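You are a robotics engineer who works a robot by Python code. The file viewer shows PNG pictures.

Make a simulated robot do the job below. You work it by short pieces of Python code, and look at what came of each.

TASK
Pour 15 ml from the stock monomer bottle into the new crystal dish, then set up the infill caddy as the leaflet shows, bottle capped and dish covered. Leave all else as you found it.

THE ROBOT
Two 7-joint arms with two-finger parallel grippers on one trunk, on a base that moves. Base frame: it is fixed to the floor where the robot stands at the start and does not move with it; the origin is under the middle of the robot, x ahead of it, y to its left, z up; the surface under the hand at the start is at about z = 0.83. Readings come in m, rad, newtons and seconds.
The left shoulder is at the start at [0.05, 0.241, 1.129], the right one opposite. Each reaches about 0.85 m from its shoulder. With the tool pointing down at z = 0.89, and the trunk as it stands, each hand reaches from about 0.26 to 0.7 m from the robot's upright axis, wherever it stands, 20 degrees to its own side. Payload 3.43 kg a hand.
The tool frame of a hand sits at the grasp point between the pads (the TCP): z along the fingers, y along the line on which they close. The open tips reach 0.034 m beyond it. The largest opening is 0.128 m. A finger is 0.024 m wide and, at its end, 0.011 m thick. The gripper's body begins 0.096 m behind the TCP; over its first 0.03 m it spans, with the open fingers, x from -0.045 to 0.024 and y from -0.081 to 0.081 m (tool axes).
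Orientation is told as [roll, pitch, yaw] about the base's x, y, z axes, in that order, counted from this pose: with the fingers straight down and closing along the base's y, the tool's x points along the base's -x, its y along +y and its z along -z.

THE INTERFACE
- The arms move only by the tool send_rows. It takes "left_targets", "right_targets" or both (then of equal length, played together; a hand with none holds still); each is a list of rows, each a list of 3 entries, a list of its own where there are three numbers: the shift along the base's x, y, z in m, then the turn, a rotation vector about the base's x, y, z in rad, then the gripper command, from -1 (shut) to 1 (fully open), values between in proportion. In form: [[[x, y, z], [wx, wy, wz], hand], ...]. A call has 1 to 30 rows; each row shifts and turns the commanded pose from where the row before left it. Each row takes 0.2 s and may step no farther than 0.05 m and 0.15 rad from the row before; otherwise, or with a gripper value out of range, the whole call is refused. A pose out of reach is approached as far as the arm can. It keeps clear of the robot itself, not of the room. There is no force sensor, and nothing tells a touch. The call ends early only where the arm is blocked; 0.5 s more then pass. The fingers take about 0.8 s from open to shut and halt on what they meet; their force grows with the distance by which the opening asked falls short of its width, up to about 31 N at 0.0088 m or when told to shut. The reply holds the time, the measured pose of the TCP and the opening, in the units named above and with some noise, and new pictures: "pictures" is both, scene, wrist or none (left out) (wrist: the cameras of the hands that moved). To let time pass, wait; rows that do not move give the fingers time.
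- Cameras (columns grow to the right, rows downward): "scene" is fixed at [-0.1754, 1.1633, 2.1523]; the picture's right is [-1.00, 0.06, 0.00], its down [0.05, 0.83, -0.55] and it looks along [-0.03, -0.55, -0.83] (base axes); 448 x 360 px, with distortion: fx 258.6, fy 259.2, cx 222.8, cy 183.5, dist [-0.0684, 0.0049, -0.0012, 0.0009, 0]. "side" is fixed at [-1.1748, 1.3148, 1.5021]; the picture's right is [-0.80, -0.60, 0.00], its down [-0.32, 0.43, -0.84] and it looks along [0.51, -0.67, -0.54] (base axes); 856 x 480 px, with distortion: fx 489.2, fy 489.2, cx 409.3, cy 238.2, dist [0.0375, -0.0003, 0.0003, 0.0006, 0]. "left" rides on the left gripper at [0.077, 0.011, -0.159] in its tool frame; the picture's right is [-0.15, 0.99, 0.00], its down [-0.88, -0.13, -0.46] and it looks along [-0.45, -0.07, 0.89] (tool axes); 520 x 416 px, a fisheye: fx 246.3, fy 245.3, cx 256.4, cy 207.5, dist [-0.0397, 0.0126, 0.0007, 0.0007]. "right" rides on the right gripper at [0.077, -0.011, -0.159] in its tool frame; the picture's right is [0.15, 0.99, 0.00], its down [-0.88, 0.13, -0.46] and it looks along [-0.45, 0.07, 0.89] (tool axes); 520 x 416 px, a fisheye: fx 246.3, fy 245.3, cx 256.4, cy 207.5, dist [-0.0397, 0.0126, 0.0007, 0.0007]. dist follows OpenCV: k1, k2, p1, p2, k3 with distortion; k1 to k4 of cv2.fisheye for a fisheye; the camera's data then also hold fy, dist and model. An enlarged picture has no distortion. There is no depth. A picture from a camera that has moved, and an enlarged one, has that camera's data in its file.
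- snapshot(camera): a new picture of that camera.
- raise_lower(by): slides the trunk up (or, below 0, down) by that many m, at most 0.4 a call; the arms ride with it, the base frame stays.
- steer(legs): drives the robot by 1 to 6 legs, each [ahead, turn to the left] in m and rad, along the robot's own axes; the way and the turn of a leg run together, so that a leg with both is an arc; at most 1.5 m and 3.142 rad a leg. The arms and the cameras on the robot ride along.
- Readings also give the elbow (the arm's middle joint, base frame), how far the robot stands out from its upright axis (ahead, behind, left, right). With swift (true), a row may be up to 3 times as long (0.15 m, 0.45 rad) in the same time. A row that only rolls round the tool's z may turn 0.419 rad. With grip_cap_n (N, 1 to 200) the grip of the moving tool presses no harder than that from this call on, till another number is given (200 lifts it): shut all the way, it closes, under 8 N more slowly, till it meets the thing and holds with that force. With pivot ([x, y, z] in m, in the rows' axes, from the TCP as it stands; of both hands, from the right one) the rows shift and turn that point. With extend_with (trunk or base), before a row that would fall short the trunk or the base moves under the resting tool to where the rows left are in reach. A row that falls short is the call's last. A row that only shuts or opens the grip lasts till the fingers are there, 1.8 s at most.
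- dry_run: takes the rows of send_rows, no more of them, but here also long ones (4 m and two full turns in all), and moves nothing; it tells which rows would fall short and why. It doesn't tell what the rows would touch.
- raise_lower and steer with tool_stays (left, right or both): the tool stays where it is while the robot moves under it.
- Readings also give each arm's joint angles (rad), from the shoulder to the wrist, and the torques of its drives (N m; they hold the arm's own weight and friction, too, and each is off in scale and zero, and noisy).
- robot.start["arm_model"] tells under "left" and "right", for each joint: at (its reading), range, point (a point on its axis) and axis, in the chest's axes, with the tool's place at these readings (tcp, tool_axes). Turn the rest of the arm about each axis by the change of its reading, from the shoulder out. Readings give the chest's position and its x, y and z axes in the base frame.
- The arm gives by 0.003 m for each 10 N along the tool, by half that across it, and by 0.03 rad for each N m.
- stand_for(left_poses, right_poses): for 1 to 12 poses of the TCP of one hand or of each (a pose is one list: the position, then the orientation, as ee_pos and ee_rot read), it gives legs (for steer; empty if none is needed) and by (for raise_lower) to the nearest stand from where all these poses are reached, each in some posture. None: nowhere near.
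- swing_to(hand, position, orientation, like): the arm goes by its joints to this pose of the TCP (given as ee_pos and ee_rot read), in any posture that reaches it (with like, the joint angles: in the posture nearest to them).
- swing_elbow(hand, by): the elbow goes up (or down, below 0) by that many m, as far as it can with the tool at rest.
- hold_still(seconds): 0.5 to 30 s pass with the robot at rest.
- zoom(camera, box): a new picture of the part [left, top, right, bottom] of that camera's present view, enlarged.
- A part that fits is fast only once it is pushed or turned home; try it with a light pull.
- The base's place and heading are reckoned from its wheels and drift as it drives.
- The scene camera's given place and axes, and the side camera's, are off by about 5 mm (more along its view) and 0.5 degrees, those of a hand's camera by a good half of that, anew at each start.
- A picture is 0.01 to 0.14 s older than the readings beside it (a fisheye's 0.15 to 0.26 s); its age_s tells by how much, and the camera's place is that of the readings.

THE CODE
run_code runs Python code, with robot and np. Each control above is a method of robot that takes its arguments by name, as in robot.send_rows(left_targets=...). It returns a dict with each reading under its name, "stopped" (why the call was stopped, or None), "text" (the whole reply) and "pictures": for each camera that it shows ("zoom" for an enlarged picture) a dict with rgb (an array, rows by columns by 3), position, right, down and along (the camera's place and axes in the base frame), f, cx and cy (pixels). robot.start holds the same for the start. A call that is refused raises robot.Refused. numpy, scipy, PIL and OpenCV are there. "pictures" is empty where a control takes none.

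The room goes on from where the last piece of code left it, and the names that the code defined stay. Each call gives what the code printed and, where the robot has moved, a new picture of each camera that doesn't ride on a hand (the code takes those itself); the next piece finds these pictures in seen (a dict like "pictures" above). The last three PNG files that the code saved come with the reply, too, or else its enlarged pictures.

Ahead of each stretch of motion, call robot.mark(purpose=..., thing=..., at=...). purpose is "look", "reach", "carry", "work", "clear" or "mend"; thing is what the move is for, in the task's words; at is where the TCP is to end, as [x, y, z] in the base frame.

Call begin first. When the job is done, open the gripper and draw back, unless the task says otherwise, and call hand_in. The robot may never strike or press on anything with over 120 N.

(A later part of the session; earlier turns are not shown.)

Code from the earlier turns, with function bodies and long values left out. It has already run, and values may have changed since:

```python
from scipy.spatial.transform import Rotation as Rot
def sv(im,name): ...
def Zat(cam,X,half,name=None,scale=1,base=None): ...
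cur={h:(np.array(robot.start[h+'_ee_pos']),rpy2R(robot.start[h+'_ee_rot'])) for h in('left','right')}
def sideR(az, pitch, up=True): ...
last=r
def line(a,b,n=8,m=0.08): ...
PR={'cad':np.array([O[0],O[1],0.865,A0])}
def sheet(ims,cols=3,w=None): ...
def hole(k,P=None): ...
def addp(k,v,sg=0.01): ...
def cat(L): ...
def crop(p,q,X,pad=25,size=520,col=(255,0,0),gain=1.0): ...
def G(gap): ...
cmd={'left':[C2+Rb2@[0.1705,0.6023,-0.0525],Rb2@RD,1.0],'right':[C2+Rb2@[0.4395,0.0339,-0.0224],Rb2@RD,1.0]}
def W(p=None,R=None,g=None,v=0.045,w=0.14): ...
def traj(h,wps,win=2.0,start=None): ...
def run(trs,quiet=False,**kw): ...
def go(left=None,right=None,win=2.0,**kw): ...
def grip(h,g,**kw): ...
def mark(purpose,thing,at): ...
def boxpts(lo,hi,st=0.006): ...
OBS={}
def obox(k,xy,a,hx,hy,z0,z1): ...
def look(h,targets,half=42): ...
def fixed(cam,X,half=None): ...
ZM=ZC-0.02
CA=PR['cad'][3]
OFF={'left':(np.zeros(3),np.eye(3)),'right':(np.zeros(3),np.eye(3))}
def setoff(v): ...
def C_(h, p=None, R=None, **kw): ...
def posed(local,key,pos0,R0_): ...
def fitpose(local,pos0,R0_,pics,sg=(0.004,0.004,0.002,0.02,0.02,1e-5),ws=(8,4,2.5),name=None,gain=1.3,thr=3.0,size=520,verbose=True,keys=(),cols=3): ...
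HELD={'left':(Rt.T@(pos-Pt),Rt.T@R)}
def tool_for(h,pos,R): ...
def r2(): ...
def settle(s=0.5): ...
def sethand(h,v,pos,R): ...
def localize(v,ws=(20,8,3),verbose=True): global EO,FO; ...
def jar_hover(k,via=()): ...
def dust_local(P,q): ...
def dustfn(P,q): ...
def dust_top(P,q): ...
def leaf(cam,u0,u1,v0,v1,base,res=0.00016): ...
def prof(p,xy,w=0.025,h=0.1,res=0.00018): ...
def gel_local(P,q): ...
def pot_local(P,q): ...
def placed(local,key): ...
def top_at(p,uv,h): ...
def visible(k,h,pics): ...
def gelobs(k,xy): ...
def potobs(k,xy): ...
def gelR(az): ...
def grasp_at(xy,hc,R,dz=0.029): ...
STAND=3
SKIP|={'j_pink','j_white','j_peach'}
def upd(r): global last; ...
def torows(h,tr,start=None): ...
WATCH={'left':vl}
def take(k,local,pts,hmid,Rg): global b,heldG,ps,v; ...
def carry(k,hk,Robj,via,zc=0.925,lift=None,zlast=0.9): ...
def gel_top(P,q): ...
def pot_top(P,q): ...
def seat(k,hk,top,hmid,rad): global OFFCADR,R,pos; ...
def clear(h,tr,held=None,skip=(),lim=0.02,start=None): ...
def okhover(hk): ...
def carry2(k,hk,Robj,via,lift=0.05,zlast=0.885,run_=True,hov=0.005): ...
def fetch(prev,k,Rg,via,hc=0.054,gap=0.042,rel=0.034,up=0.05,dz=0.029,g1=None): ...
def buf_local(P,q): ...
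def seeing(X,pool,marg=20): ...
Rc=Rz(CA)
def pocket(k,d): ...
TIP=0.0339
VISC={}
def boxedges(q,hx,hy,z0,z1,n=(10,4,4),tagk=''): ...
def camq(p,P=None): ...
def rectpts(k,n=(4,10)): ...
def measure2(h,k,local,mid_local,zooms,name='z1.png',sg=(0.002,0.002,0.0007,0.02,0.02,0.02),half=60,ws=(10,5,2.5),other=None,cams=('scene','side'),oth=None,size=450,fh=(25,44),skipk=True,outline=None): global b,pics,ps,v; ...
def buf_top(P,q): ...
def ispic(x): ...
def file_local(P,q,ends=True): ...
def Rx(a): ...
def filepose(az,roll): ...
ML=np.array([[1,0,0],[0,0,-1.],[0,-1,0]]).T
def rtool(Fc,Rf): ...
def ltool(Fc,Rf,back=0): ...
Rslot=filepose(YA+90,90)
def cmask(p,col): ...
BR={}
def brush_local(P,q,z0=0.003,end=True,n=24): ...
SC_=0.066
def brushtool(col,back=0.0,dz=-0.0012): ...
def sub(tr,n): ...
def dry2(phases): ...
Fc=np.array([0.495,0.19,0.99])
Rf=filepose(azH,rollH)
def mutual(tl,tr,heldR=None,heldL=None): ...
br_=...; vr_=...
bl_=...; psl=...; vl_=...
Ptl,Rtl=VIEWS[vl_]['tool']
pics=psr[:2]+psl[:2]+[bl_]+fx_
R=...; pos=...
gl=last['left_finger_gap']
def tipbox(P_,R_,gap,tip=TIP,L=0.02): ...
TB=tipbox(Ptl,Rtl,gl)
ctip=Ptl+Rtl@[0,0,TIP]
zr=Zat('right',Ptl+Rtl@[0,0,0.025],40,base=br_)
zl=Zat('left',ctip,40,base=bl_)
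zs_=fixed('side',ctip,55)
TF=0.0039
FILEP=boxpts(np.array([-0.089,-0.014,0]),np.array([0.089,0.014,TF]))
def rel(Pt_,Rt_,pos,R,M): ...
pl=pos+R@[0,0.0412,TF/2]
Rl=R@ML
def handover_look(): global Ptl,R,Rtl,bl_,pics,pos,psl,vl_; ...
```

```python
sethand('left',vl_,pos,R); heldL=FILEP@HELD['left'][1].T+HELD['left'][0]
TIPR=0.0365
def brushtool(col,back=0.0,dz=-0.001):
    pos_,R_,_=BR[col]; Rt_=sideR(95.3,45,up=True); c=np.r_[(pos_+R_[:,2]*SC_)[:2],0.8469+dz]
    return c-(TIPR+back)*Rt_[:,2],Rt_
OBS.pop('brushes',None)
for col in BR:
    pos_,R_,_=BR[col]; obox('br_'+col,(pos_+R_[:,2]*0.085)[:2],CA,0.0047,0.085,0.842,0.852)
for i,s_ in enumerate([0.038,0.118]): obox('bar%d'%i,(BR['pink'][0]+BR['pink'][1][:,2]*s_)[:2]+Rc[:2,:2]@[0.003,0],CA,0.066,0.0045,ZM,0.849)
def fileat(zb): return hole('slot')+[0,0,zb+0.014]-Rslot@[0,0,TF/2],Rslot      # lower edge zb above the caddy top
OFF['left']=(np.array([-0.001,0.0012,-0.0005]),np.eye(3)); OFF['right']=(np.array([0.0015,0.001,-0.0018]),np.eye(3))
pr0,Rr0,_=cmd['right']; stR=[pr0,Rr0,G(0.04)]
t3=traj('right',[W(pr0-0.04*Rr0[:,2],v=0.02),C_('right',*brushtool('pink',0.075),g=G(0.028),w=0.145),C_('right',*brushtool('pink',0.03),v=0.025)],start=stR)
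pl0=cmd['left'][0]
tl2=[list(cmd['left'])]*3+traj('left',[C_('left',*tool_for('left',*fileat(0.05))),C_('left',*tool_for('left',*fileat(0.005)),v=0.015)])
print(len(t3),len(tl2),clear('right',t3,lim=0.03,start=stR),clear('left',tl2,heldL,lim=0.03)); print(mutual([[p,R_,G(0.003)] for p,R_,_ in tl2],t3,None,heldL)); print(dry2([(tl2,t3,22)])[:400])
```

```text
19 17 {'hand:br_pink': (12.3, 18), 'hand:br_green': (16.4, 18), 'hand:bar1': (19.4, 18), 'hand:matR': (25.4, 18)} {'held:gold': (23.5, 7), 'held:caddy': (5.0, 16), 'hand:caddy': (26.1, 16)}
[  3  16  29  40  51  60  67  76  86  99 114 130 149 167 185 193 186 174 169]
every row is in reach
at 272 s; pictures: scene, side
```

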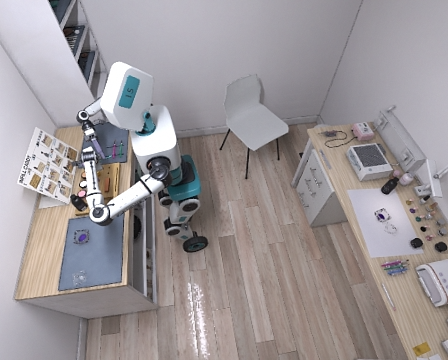

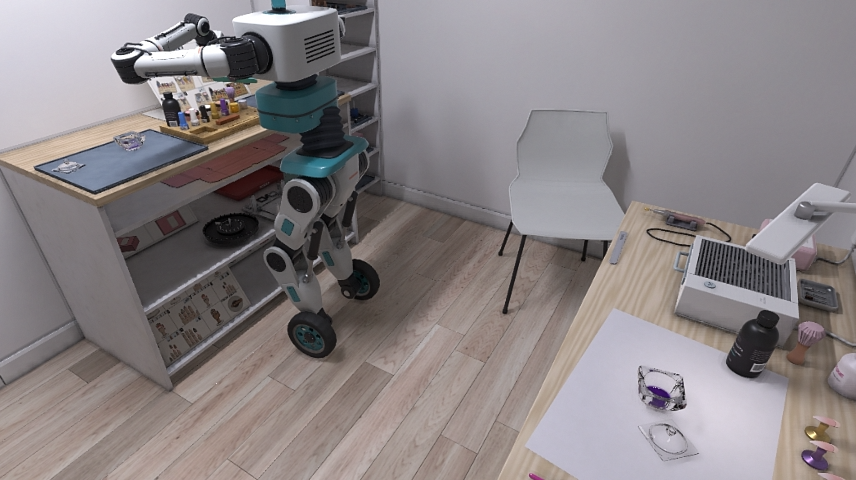

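```python
mark('clear','nail file',pr0-0.04*Rr0[:,2]); grip('right',G(0.04),quiet=True)
mark('carry','nail file',tool_for('left',*fileat(-0.02))[0]); run({'left':tl2,'right':t3}); settle()
Hs=hole('slot'); ey=Rc[:,1]
vr_,psr,br_=look('right',[(Hs-0.075*ey+[0,0,0.008],40),hole('b1'),hole('b2'),hole('p2')+Rc@[0,-0.035,0],(BR['pink'][0]+BR['pink'][1][:,2]*0.03,50),(BR['pink'][0]+BR['pink'][1][:,2]*0.1,50)]); localize(vr_)
def slot_look(name='z1.png',zb=None):
    global vl_,psl,bl_,Ptl,Rtl,pos,R,pics
    sk=set(SKIP); SKIP.add('slot')
    vl_,psl,bl_=look('left',[(Hs+0.07*ey+[0,0,0.012],42),hole('dish'),hole('dish')+Rc@[-0.03,-0.03,0],hole('b1'),hole('b2'),Hs+Rc@[-0.012,0.1,0]]); Ptl,Rtl=localize(vl_); VISC.clear(); SKIP.clear(); SKIP.update(sk)
    z_=Zat('right',Hs-0.075*ey+[0,0,0.008],40,base=br_); z_['view']=vr_; z_['stand']=STAND
    pics=[psl[0],z_,fixed('side',Hs+[0,0,0.01],60),fixed('scene',Hs+[0,0,0.01],25)]
    hp,hR=HELD['left']; pos0=Ptl+Rtl@hp
    pos,R=fitpose(file_local,pos0,Rtl@hR,pics,sg=(0.002,0.002,0.002,0.02,0.02,0.02),ws=(6,4,2.5),verbose=False)
    fn=posed(file_local,'o',pos0,Rtl@hR)
    def ends(pos,R): return np.round(np.array([Rc.T@(pos+R@[s*0.089,-0.014,TF/2]-Hs) for s in(1,-1)])*1000,2).tolist()
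    print('lower edge ends (left,right): predicted',ends(pos0,Rtl@hR),'fitted',ends(pos,R),'lean',np.round(R[2,2],4))
    sv(sheet([crop(p,camq(p),np.vstack([fn(PR,camq(p))[0],rectpts('slot',(2,24))]),10,800,gain=1.3) for p in pics],2),name)
slot_look()
```

```text
t 277.3 left pos [0.4274 0.2188 0.9174] err mm [-2.8  0.8  1.6] mrad [-4.3 -0.9 -3.2] gap 0.0027 
   q [1.487, 0.049, -1.555, 1.747, 1.489, -1.59, -0.019] tau [17.28, -0.63, 8.44, 0.82, 0.01, 0.01, -0.03] chest z 1.1728
t 277.3 right pos [ 0.4903 -0.0665  0.8943] err mm [ 3.1  3.8 -0.4] mrad [ 0.3  2.9 -2.9] gap 0.0282 
   q [1.101, 1.682, -1.511, 1.841, 2.384, -1.068, 1.485] tau [5.01, 6.67, 6.27, 0.0, 0.6, 0.03, -0.24] chest z 1.1728
r71 n 119 med 0.27 view corr [ 0.6 -1.1 -4.2 -0.6 -3.  -1.9] | tool-cmd mm [ 2.09  0.59 -1.43] mrad [ 1.2  0.5 -7.6]
l72 n 78 med 0.24 view corr [ 1.2  1.2 -0.1  0.  -1.8 -0.2] | tool-cmd mm [-2.05  0.15  1.02] mrad [-2.3 -1.4 -2. ]
lower edge ends (left,right): predicted [[-0.9, 87.92, 6.31], [-1.25, -90.08, 6.73]] fitted [[-0.97, 87.96, 6.63], [-0.82, -90.04, 6.92]] lean 0.0056
at 278 s; pictures: scene, side, z1.png
```

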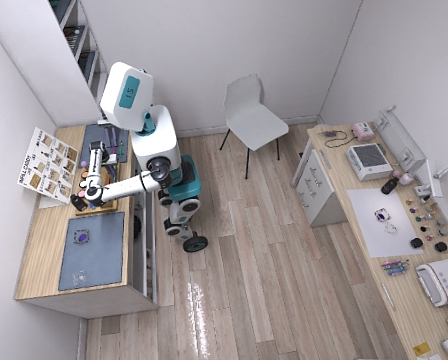

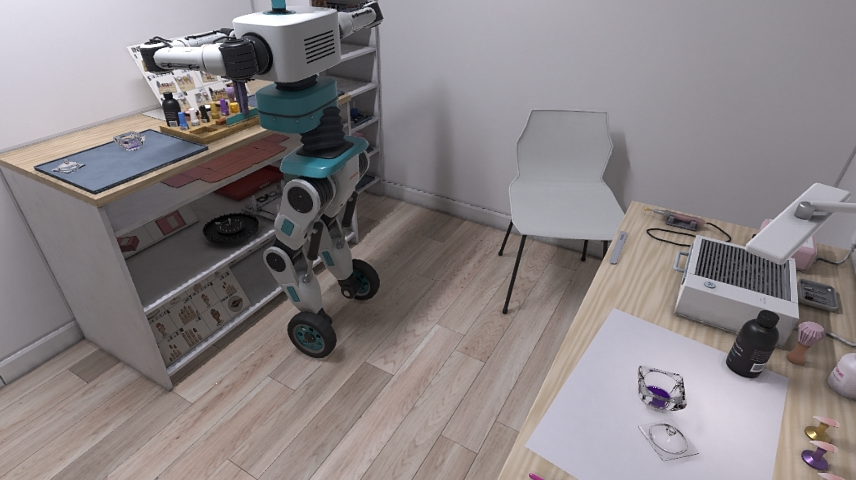

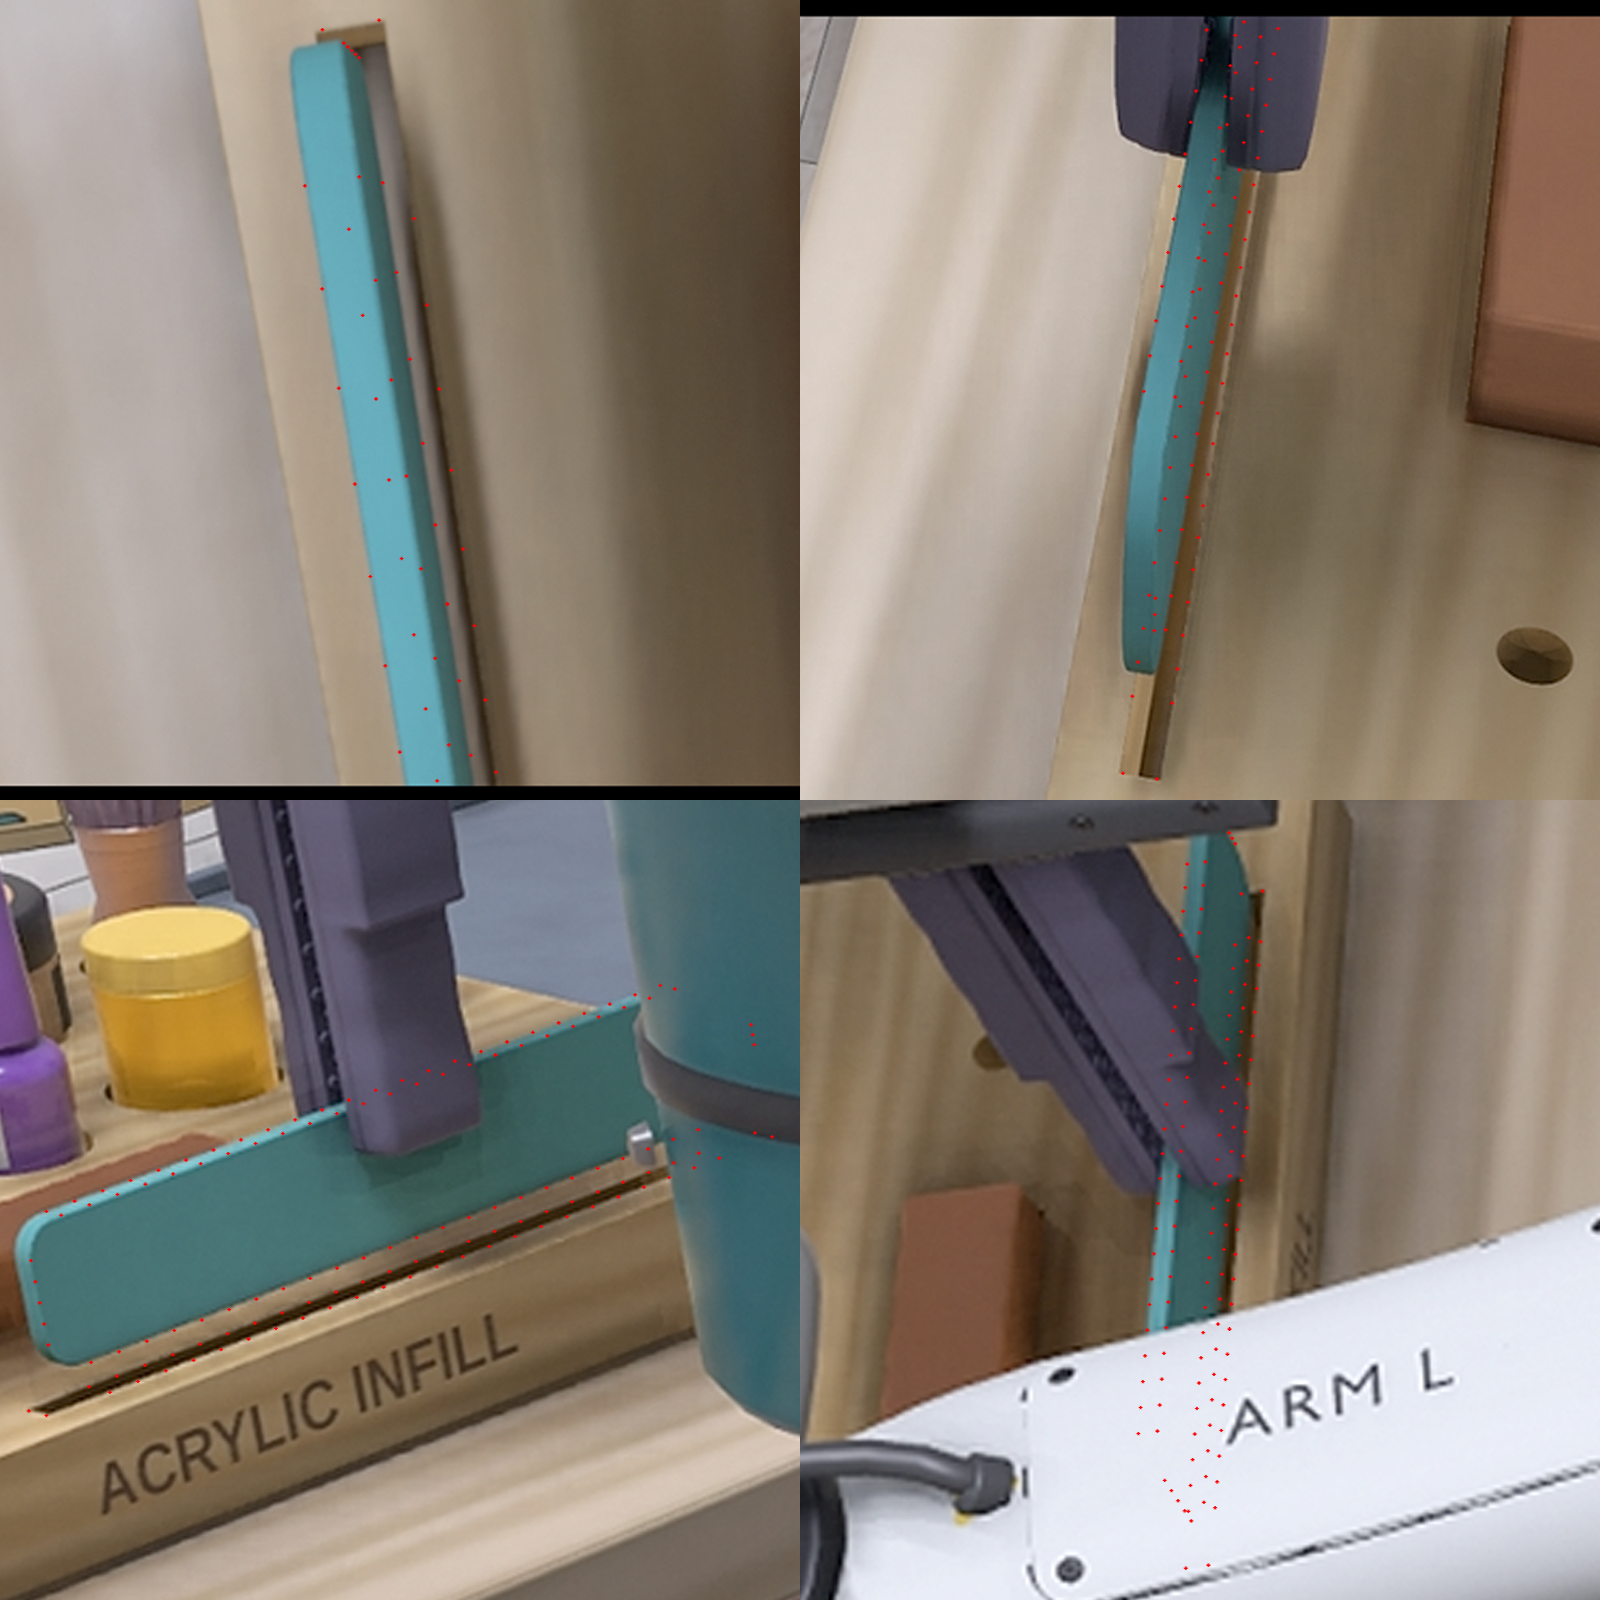

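```python
sethand('left',vl_,pos,R); WATCH['right']=vr_
d=Rc@np.array([0.0009,0.001,-0.0052])
go(left=[W(cmd['left'][0]+d,v=0.005)],win=1.0); settle(); slot_look()
```

```text
t 278.5 left pos [0.4277 0.2206 0.9131] err mm [-3.3  1.6  2.5] mrad [-4.3 -0.9 -3.2] gap 0.0027 
   q [1.478, 0.052, -1.562, 1.747, 1.478, -1.583, -0.023] tau [16.56, 0.52, 7.96, 0.85, -0.07, 0.12, -0.04] chest z 1.1728
l73 n 78 med 0.27 view corr [ 0.4 -0.7  0.   1.2 -1.3 -1.5] | tool-cmd mm [-2.7   0.38  1.15] mrad [-2.1 -2.  -1.8]
lower edge ends (left,right): predicted [[-0.68, 89.26, 1.57], [-0.5, -88.74, 1.83]] fitted [[-0.68, 89.42, 1.57], [-0.78, -88.57, -0.24]] lean 0.0031
at 279 s; pictures: scene, side, z1.png
```

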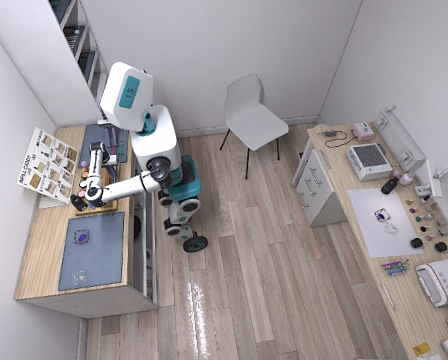

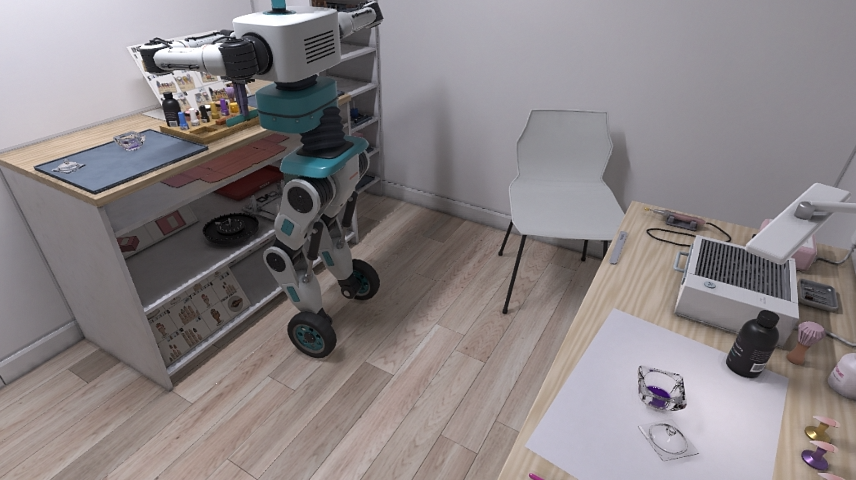

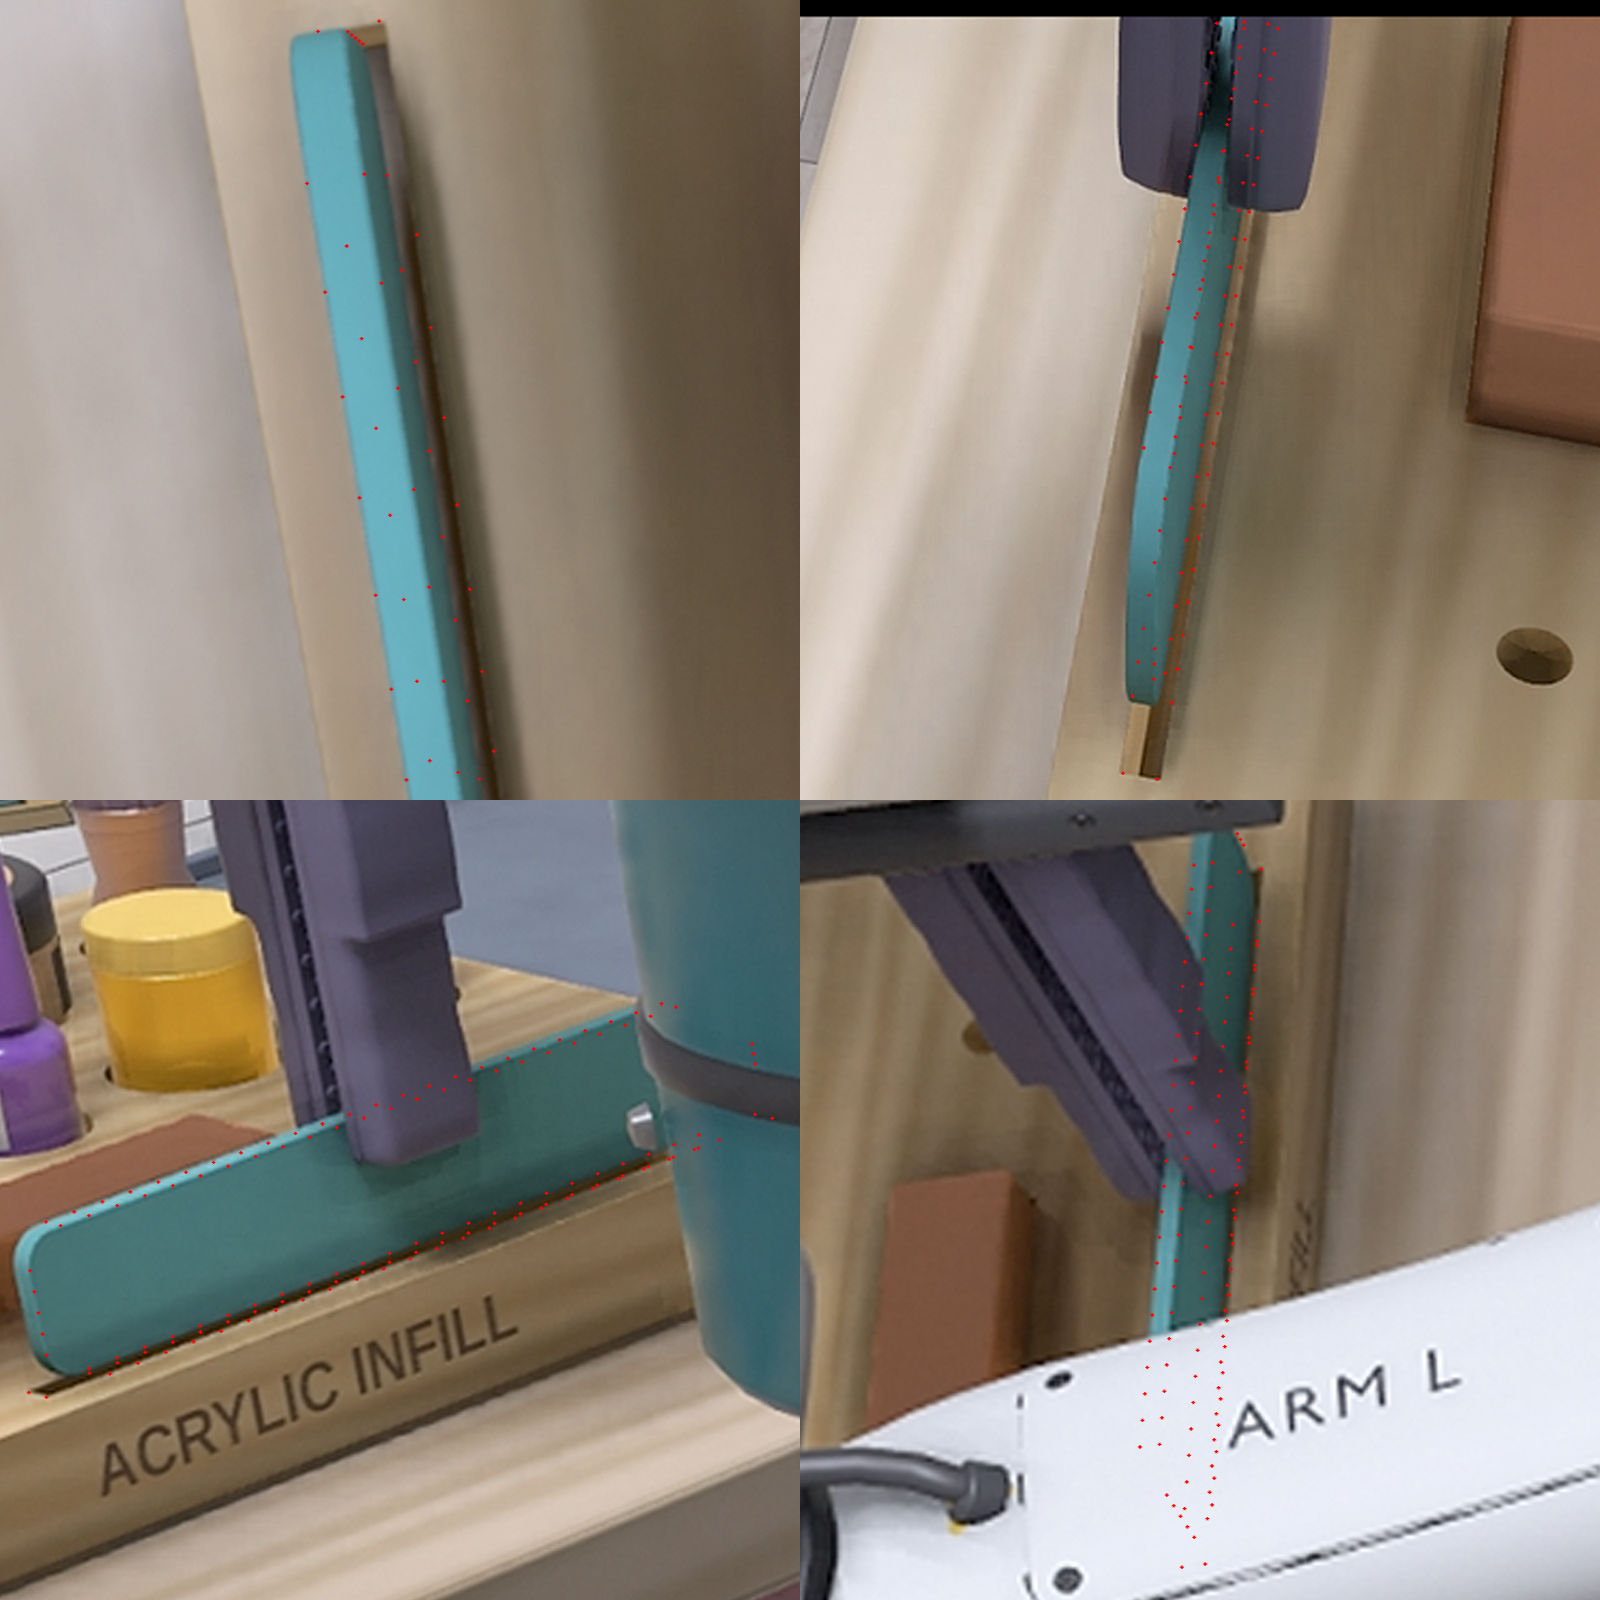

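```python
setoff(vl_); z0_=cur['left'][0][2]; p0=cmd['left'][0]
go(left=[W(p0+Rc@[0.0007,-0.0002,-0.0005],v=0.001),W(p0+Rc@[0.0007,-0.0002,-0.007],v=0.004)],win=0.6)
moved=z0_-cur['left'][0][2]; print('moved',moved)
if moved>0.005:
    go(left=[W(p0+Rc@[0.0007,-0.0002,-0.0212],v=0.007)],win=1.0)
settle()
def file_top(P,q):
    hx,hy,t=P['file']; return cat([line((-hx+0.016,hy,z),(hx-0.007,hy,z),24,0.01) for z in(0,t)])
_fl=file_local; file_local=file_top
try: slot_look()
finally: file_local=_fl
```

```text
t 279.8 left pos [0.4294 0.2196 0.9116] err mm [-2.3  0.7  8. ] mrad [-2.  -3.7 -3.2] gap 0.0027 
   q [1.475, 0.049, -1.566, 1.738, 1.473, -1.581, -0.028] tau [11.77, -0.9, 3.92, -0.12, -0.27, 0.55, -0.03] chest z 1.1735
moved 0.0013000000000000789
l74 n 77 med 0.28 view corr [-0.6 -0.4  2.8  0.4 -0.8 -1.3] | tool-cmd mm [-1.72 -0.31  6.43] mrad [-1.8 -3.5 -1.4]
lower edge ends (left,right): predicted [[0.98, 88.29, -0.13], [1.23, -89.71, 0.11]] fitted [[0.98, 88.33, 0.02], [1.1, -89.67, -0.3]] lean 0.0067
at 280 s; pictures: scene, side, z1.png
```

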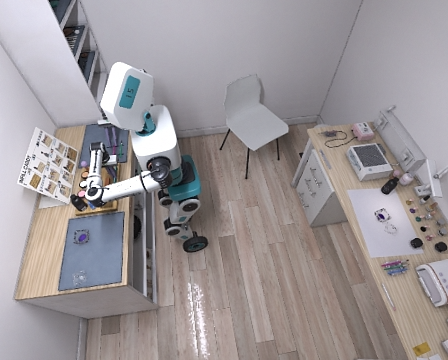

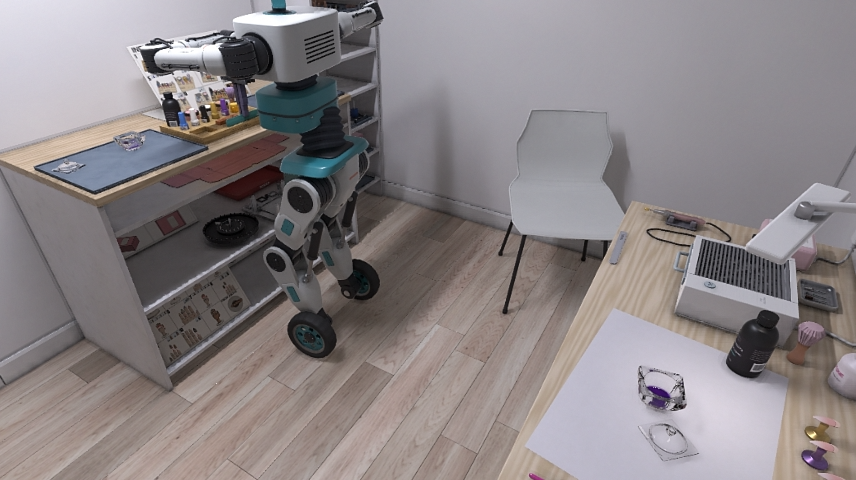

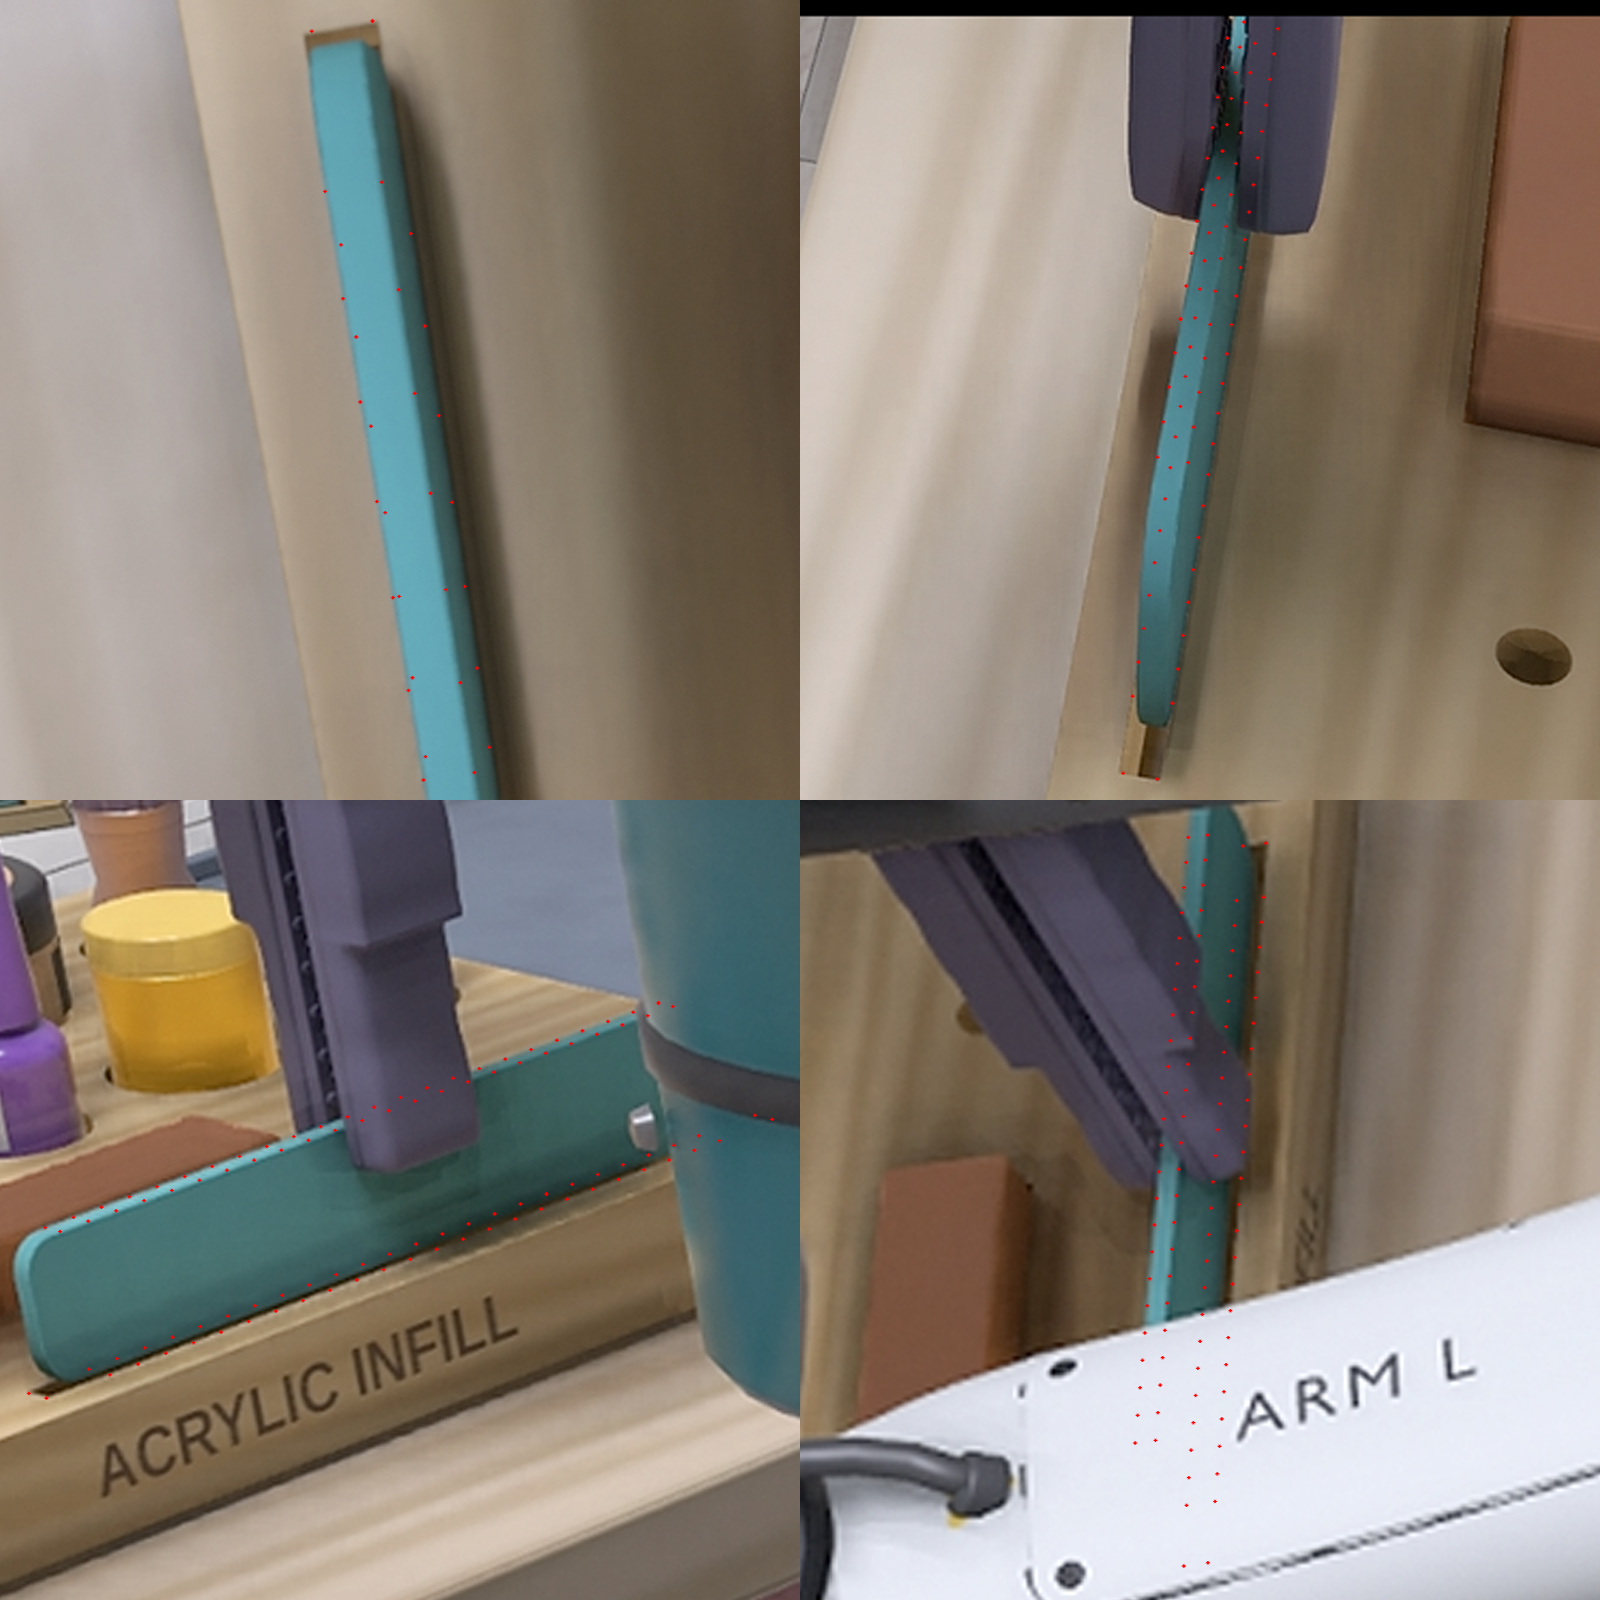

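```python
z0_=cur['left'][0][2]; p0=cmd['left'][0]
go(left=[W(p0+Rc@[-0.0004,0,0.004],v=0.004),W(p0+Rc@[-0.0013,0.0003,0.004],v=0.0005),W(p0+Rc@[-0.0013,0.0003,0.002],v=0.002)],win=0.6)
moved=z0_-cur['left'][0][2]; print('moved',moved)
if moved>0.002:
    go(left=[W(p0+Rc@[-0.0010,0.0003,-0.0143],v=0.007)],win=1.0)
settle()
file_local=file_top
try: slot_look()
finally: file_local=_fl
```

```text
t 281.5 left pos [0.4289 0.2197 0.9115] err mm [-1.5  0.6  5.9] mrad [-1.6 -7.6 -3.2] gap 0.0027 
   q [1.477, 0.049, -1.566, 1.744, 1.471, -1.581, -0.024] tau [12.96, -0.1, 4.13, 0.42, 0.2, -0.21, 0.03] chest z 1.1733
moved 9.999999999998899e-05
l75 n 76 med 0.27 view corr [-1.3 -1.3  1.   1.9 -1.3  0. ] | tool-cmd mm [-0.92 -0.41  4.29] mrad [ 1.1 -4.6 -3.1]
lower edge ends (left,right): predicted [[0.69, 88.57, -0.03], [0.65, -89.43, -0.29]] fitted [[0.83, 88.62, 0.05], [0.48, -89.38, -0.91]] lean 0.0108
at 282 s; pictures: scene, side, z1.png
```

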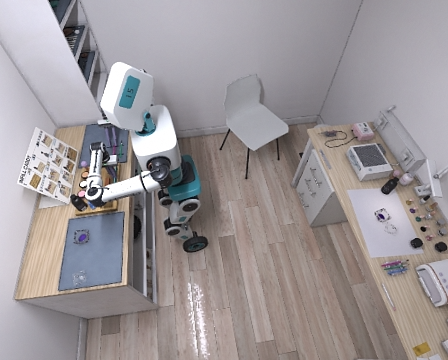

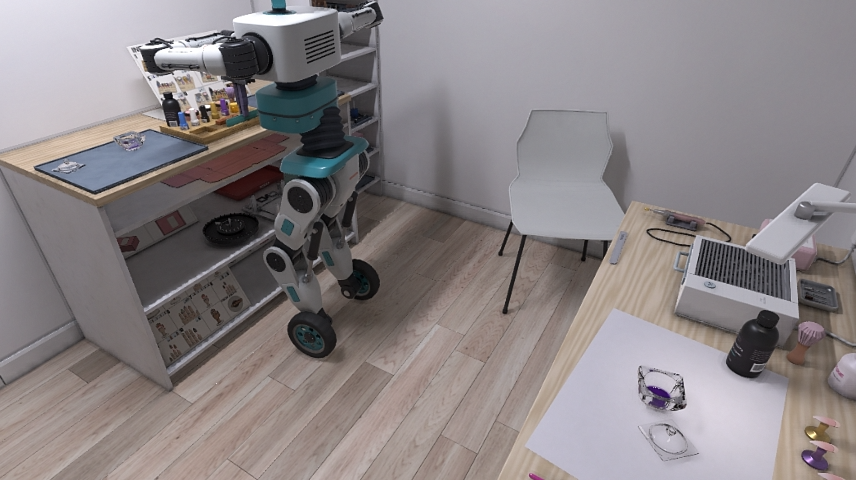

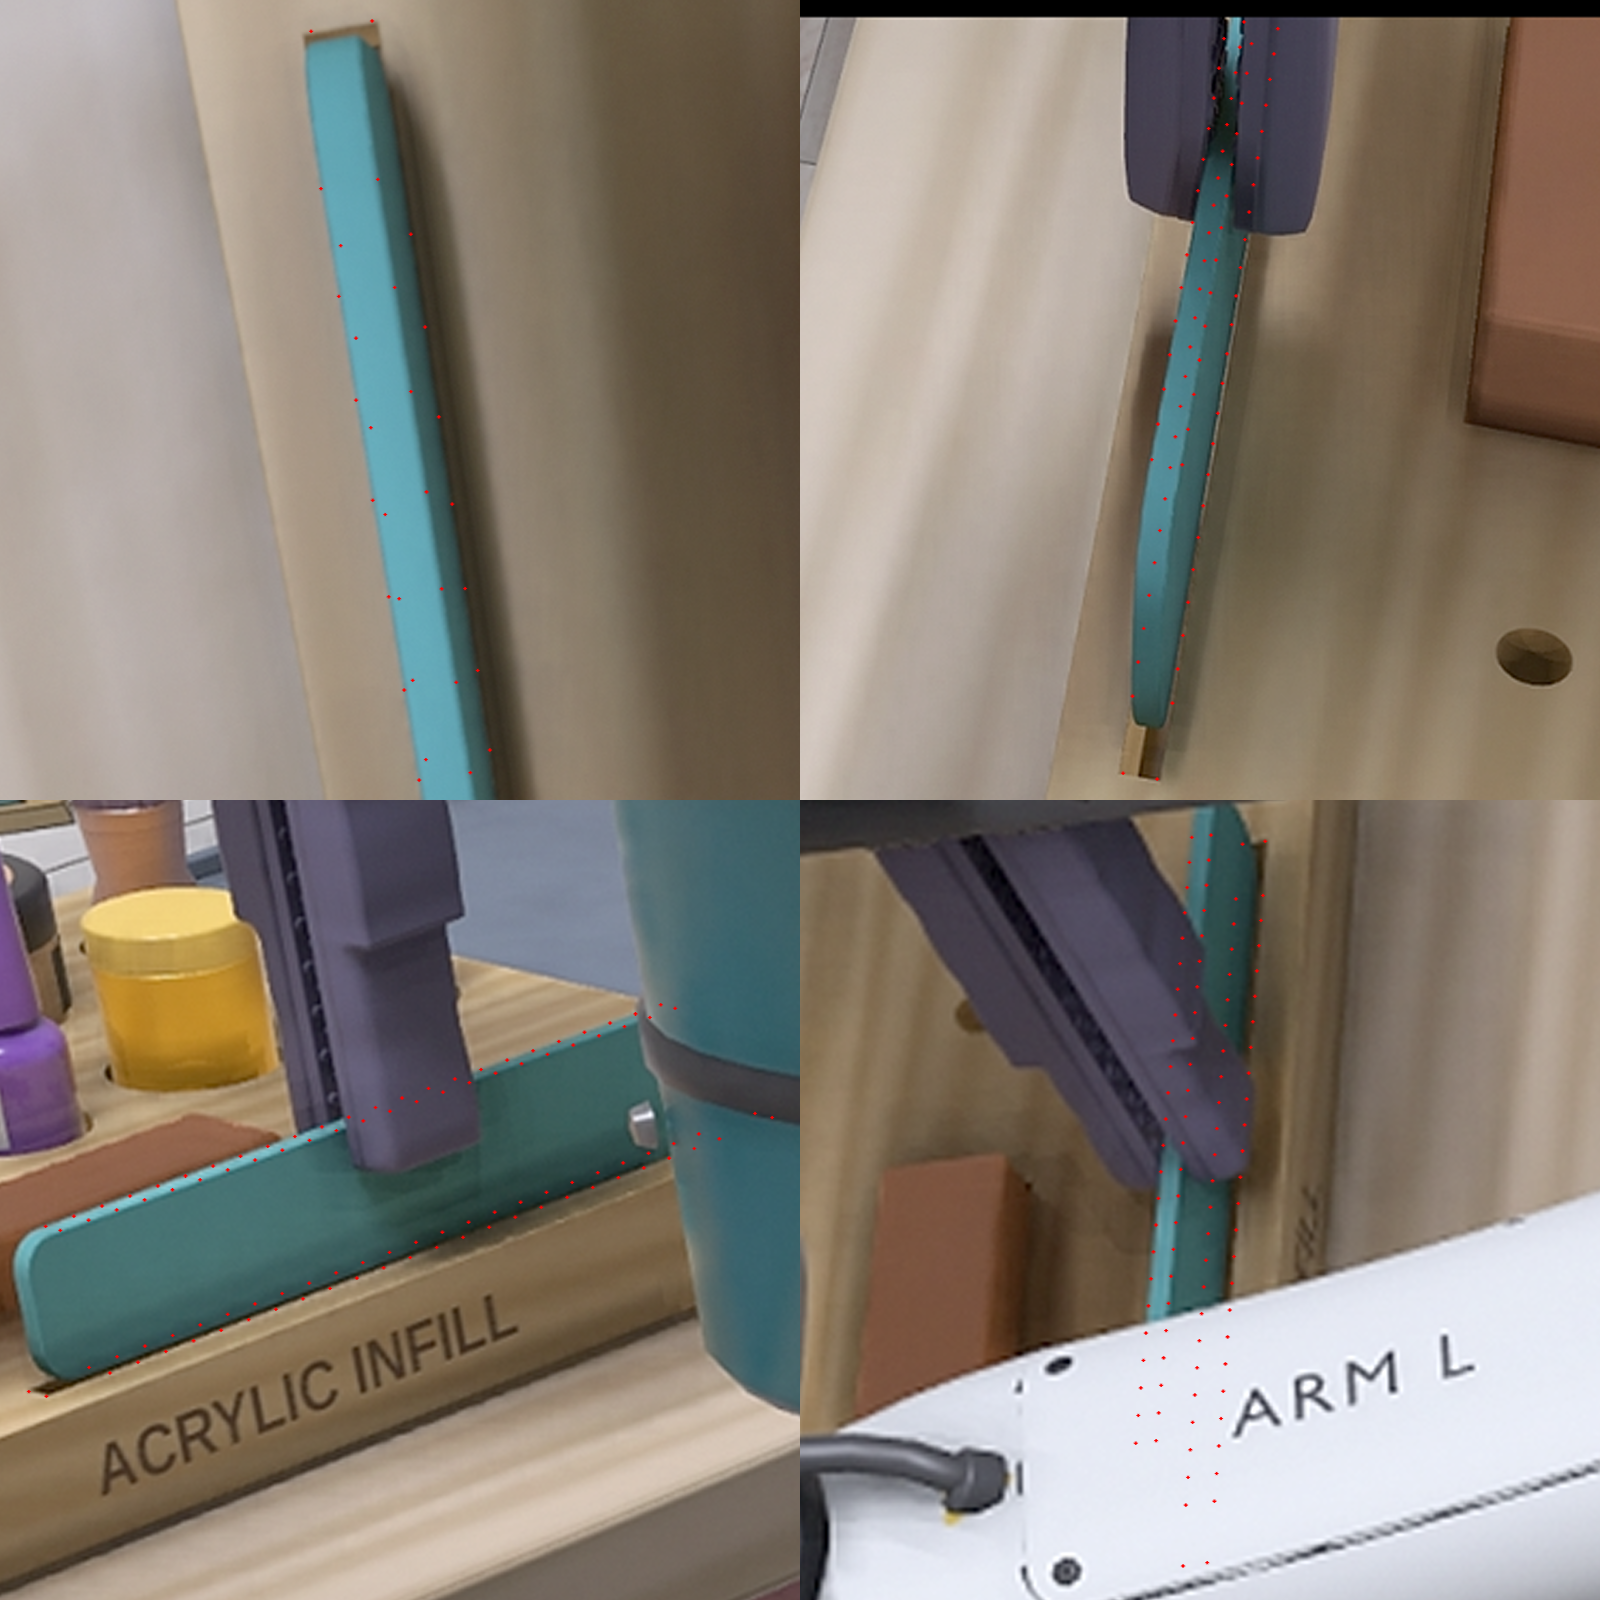

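```python
p0=cmd['left'][0]
go(left=[W(p0+Rc@[-0.0001,0.0,0.0032],v=0.002)],win=0.6); settle()
file_local=file_top
try: slot_look()
finally: file_local=_fl
```

```text
t 283.0 left pos [0.4276 0.2199 0.9101] err mm [-2.7  0.8  1.3] mrad [-3.4  0.2 -4.2] gap 0.0027 
   q [1.473, 0.052, -1.566, 1.747, 1.473, -1.581, -0.023] tau [17.73, -0.98, 8.3, 0.53, 0.02, -0.03, 0.0] chest z 1.1739
l76 n 77 med 0.23 view corr [ 0.9 -0.5  0.6  1.3 -2.  -0.1] | tool-cmd mm [-1.92  0.3   0.5 ] mrad [-2.8 -1.6 -1.6]
lower edge ends (left,right): predicted [[-0.65, 89.17, -0.94], [-0.43, -88.83, -0.54]] fitted [[-0.67, 89.23, -0.71], [-0.58, -88.77, -1.11]] lean 0.0028
at 284 s; pictures: scene, side, z1.png
```

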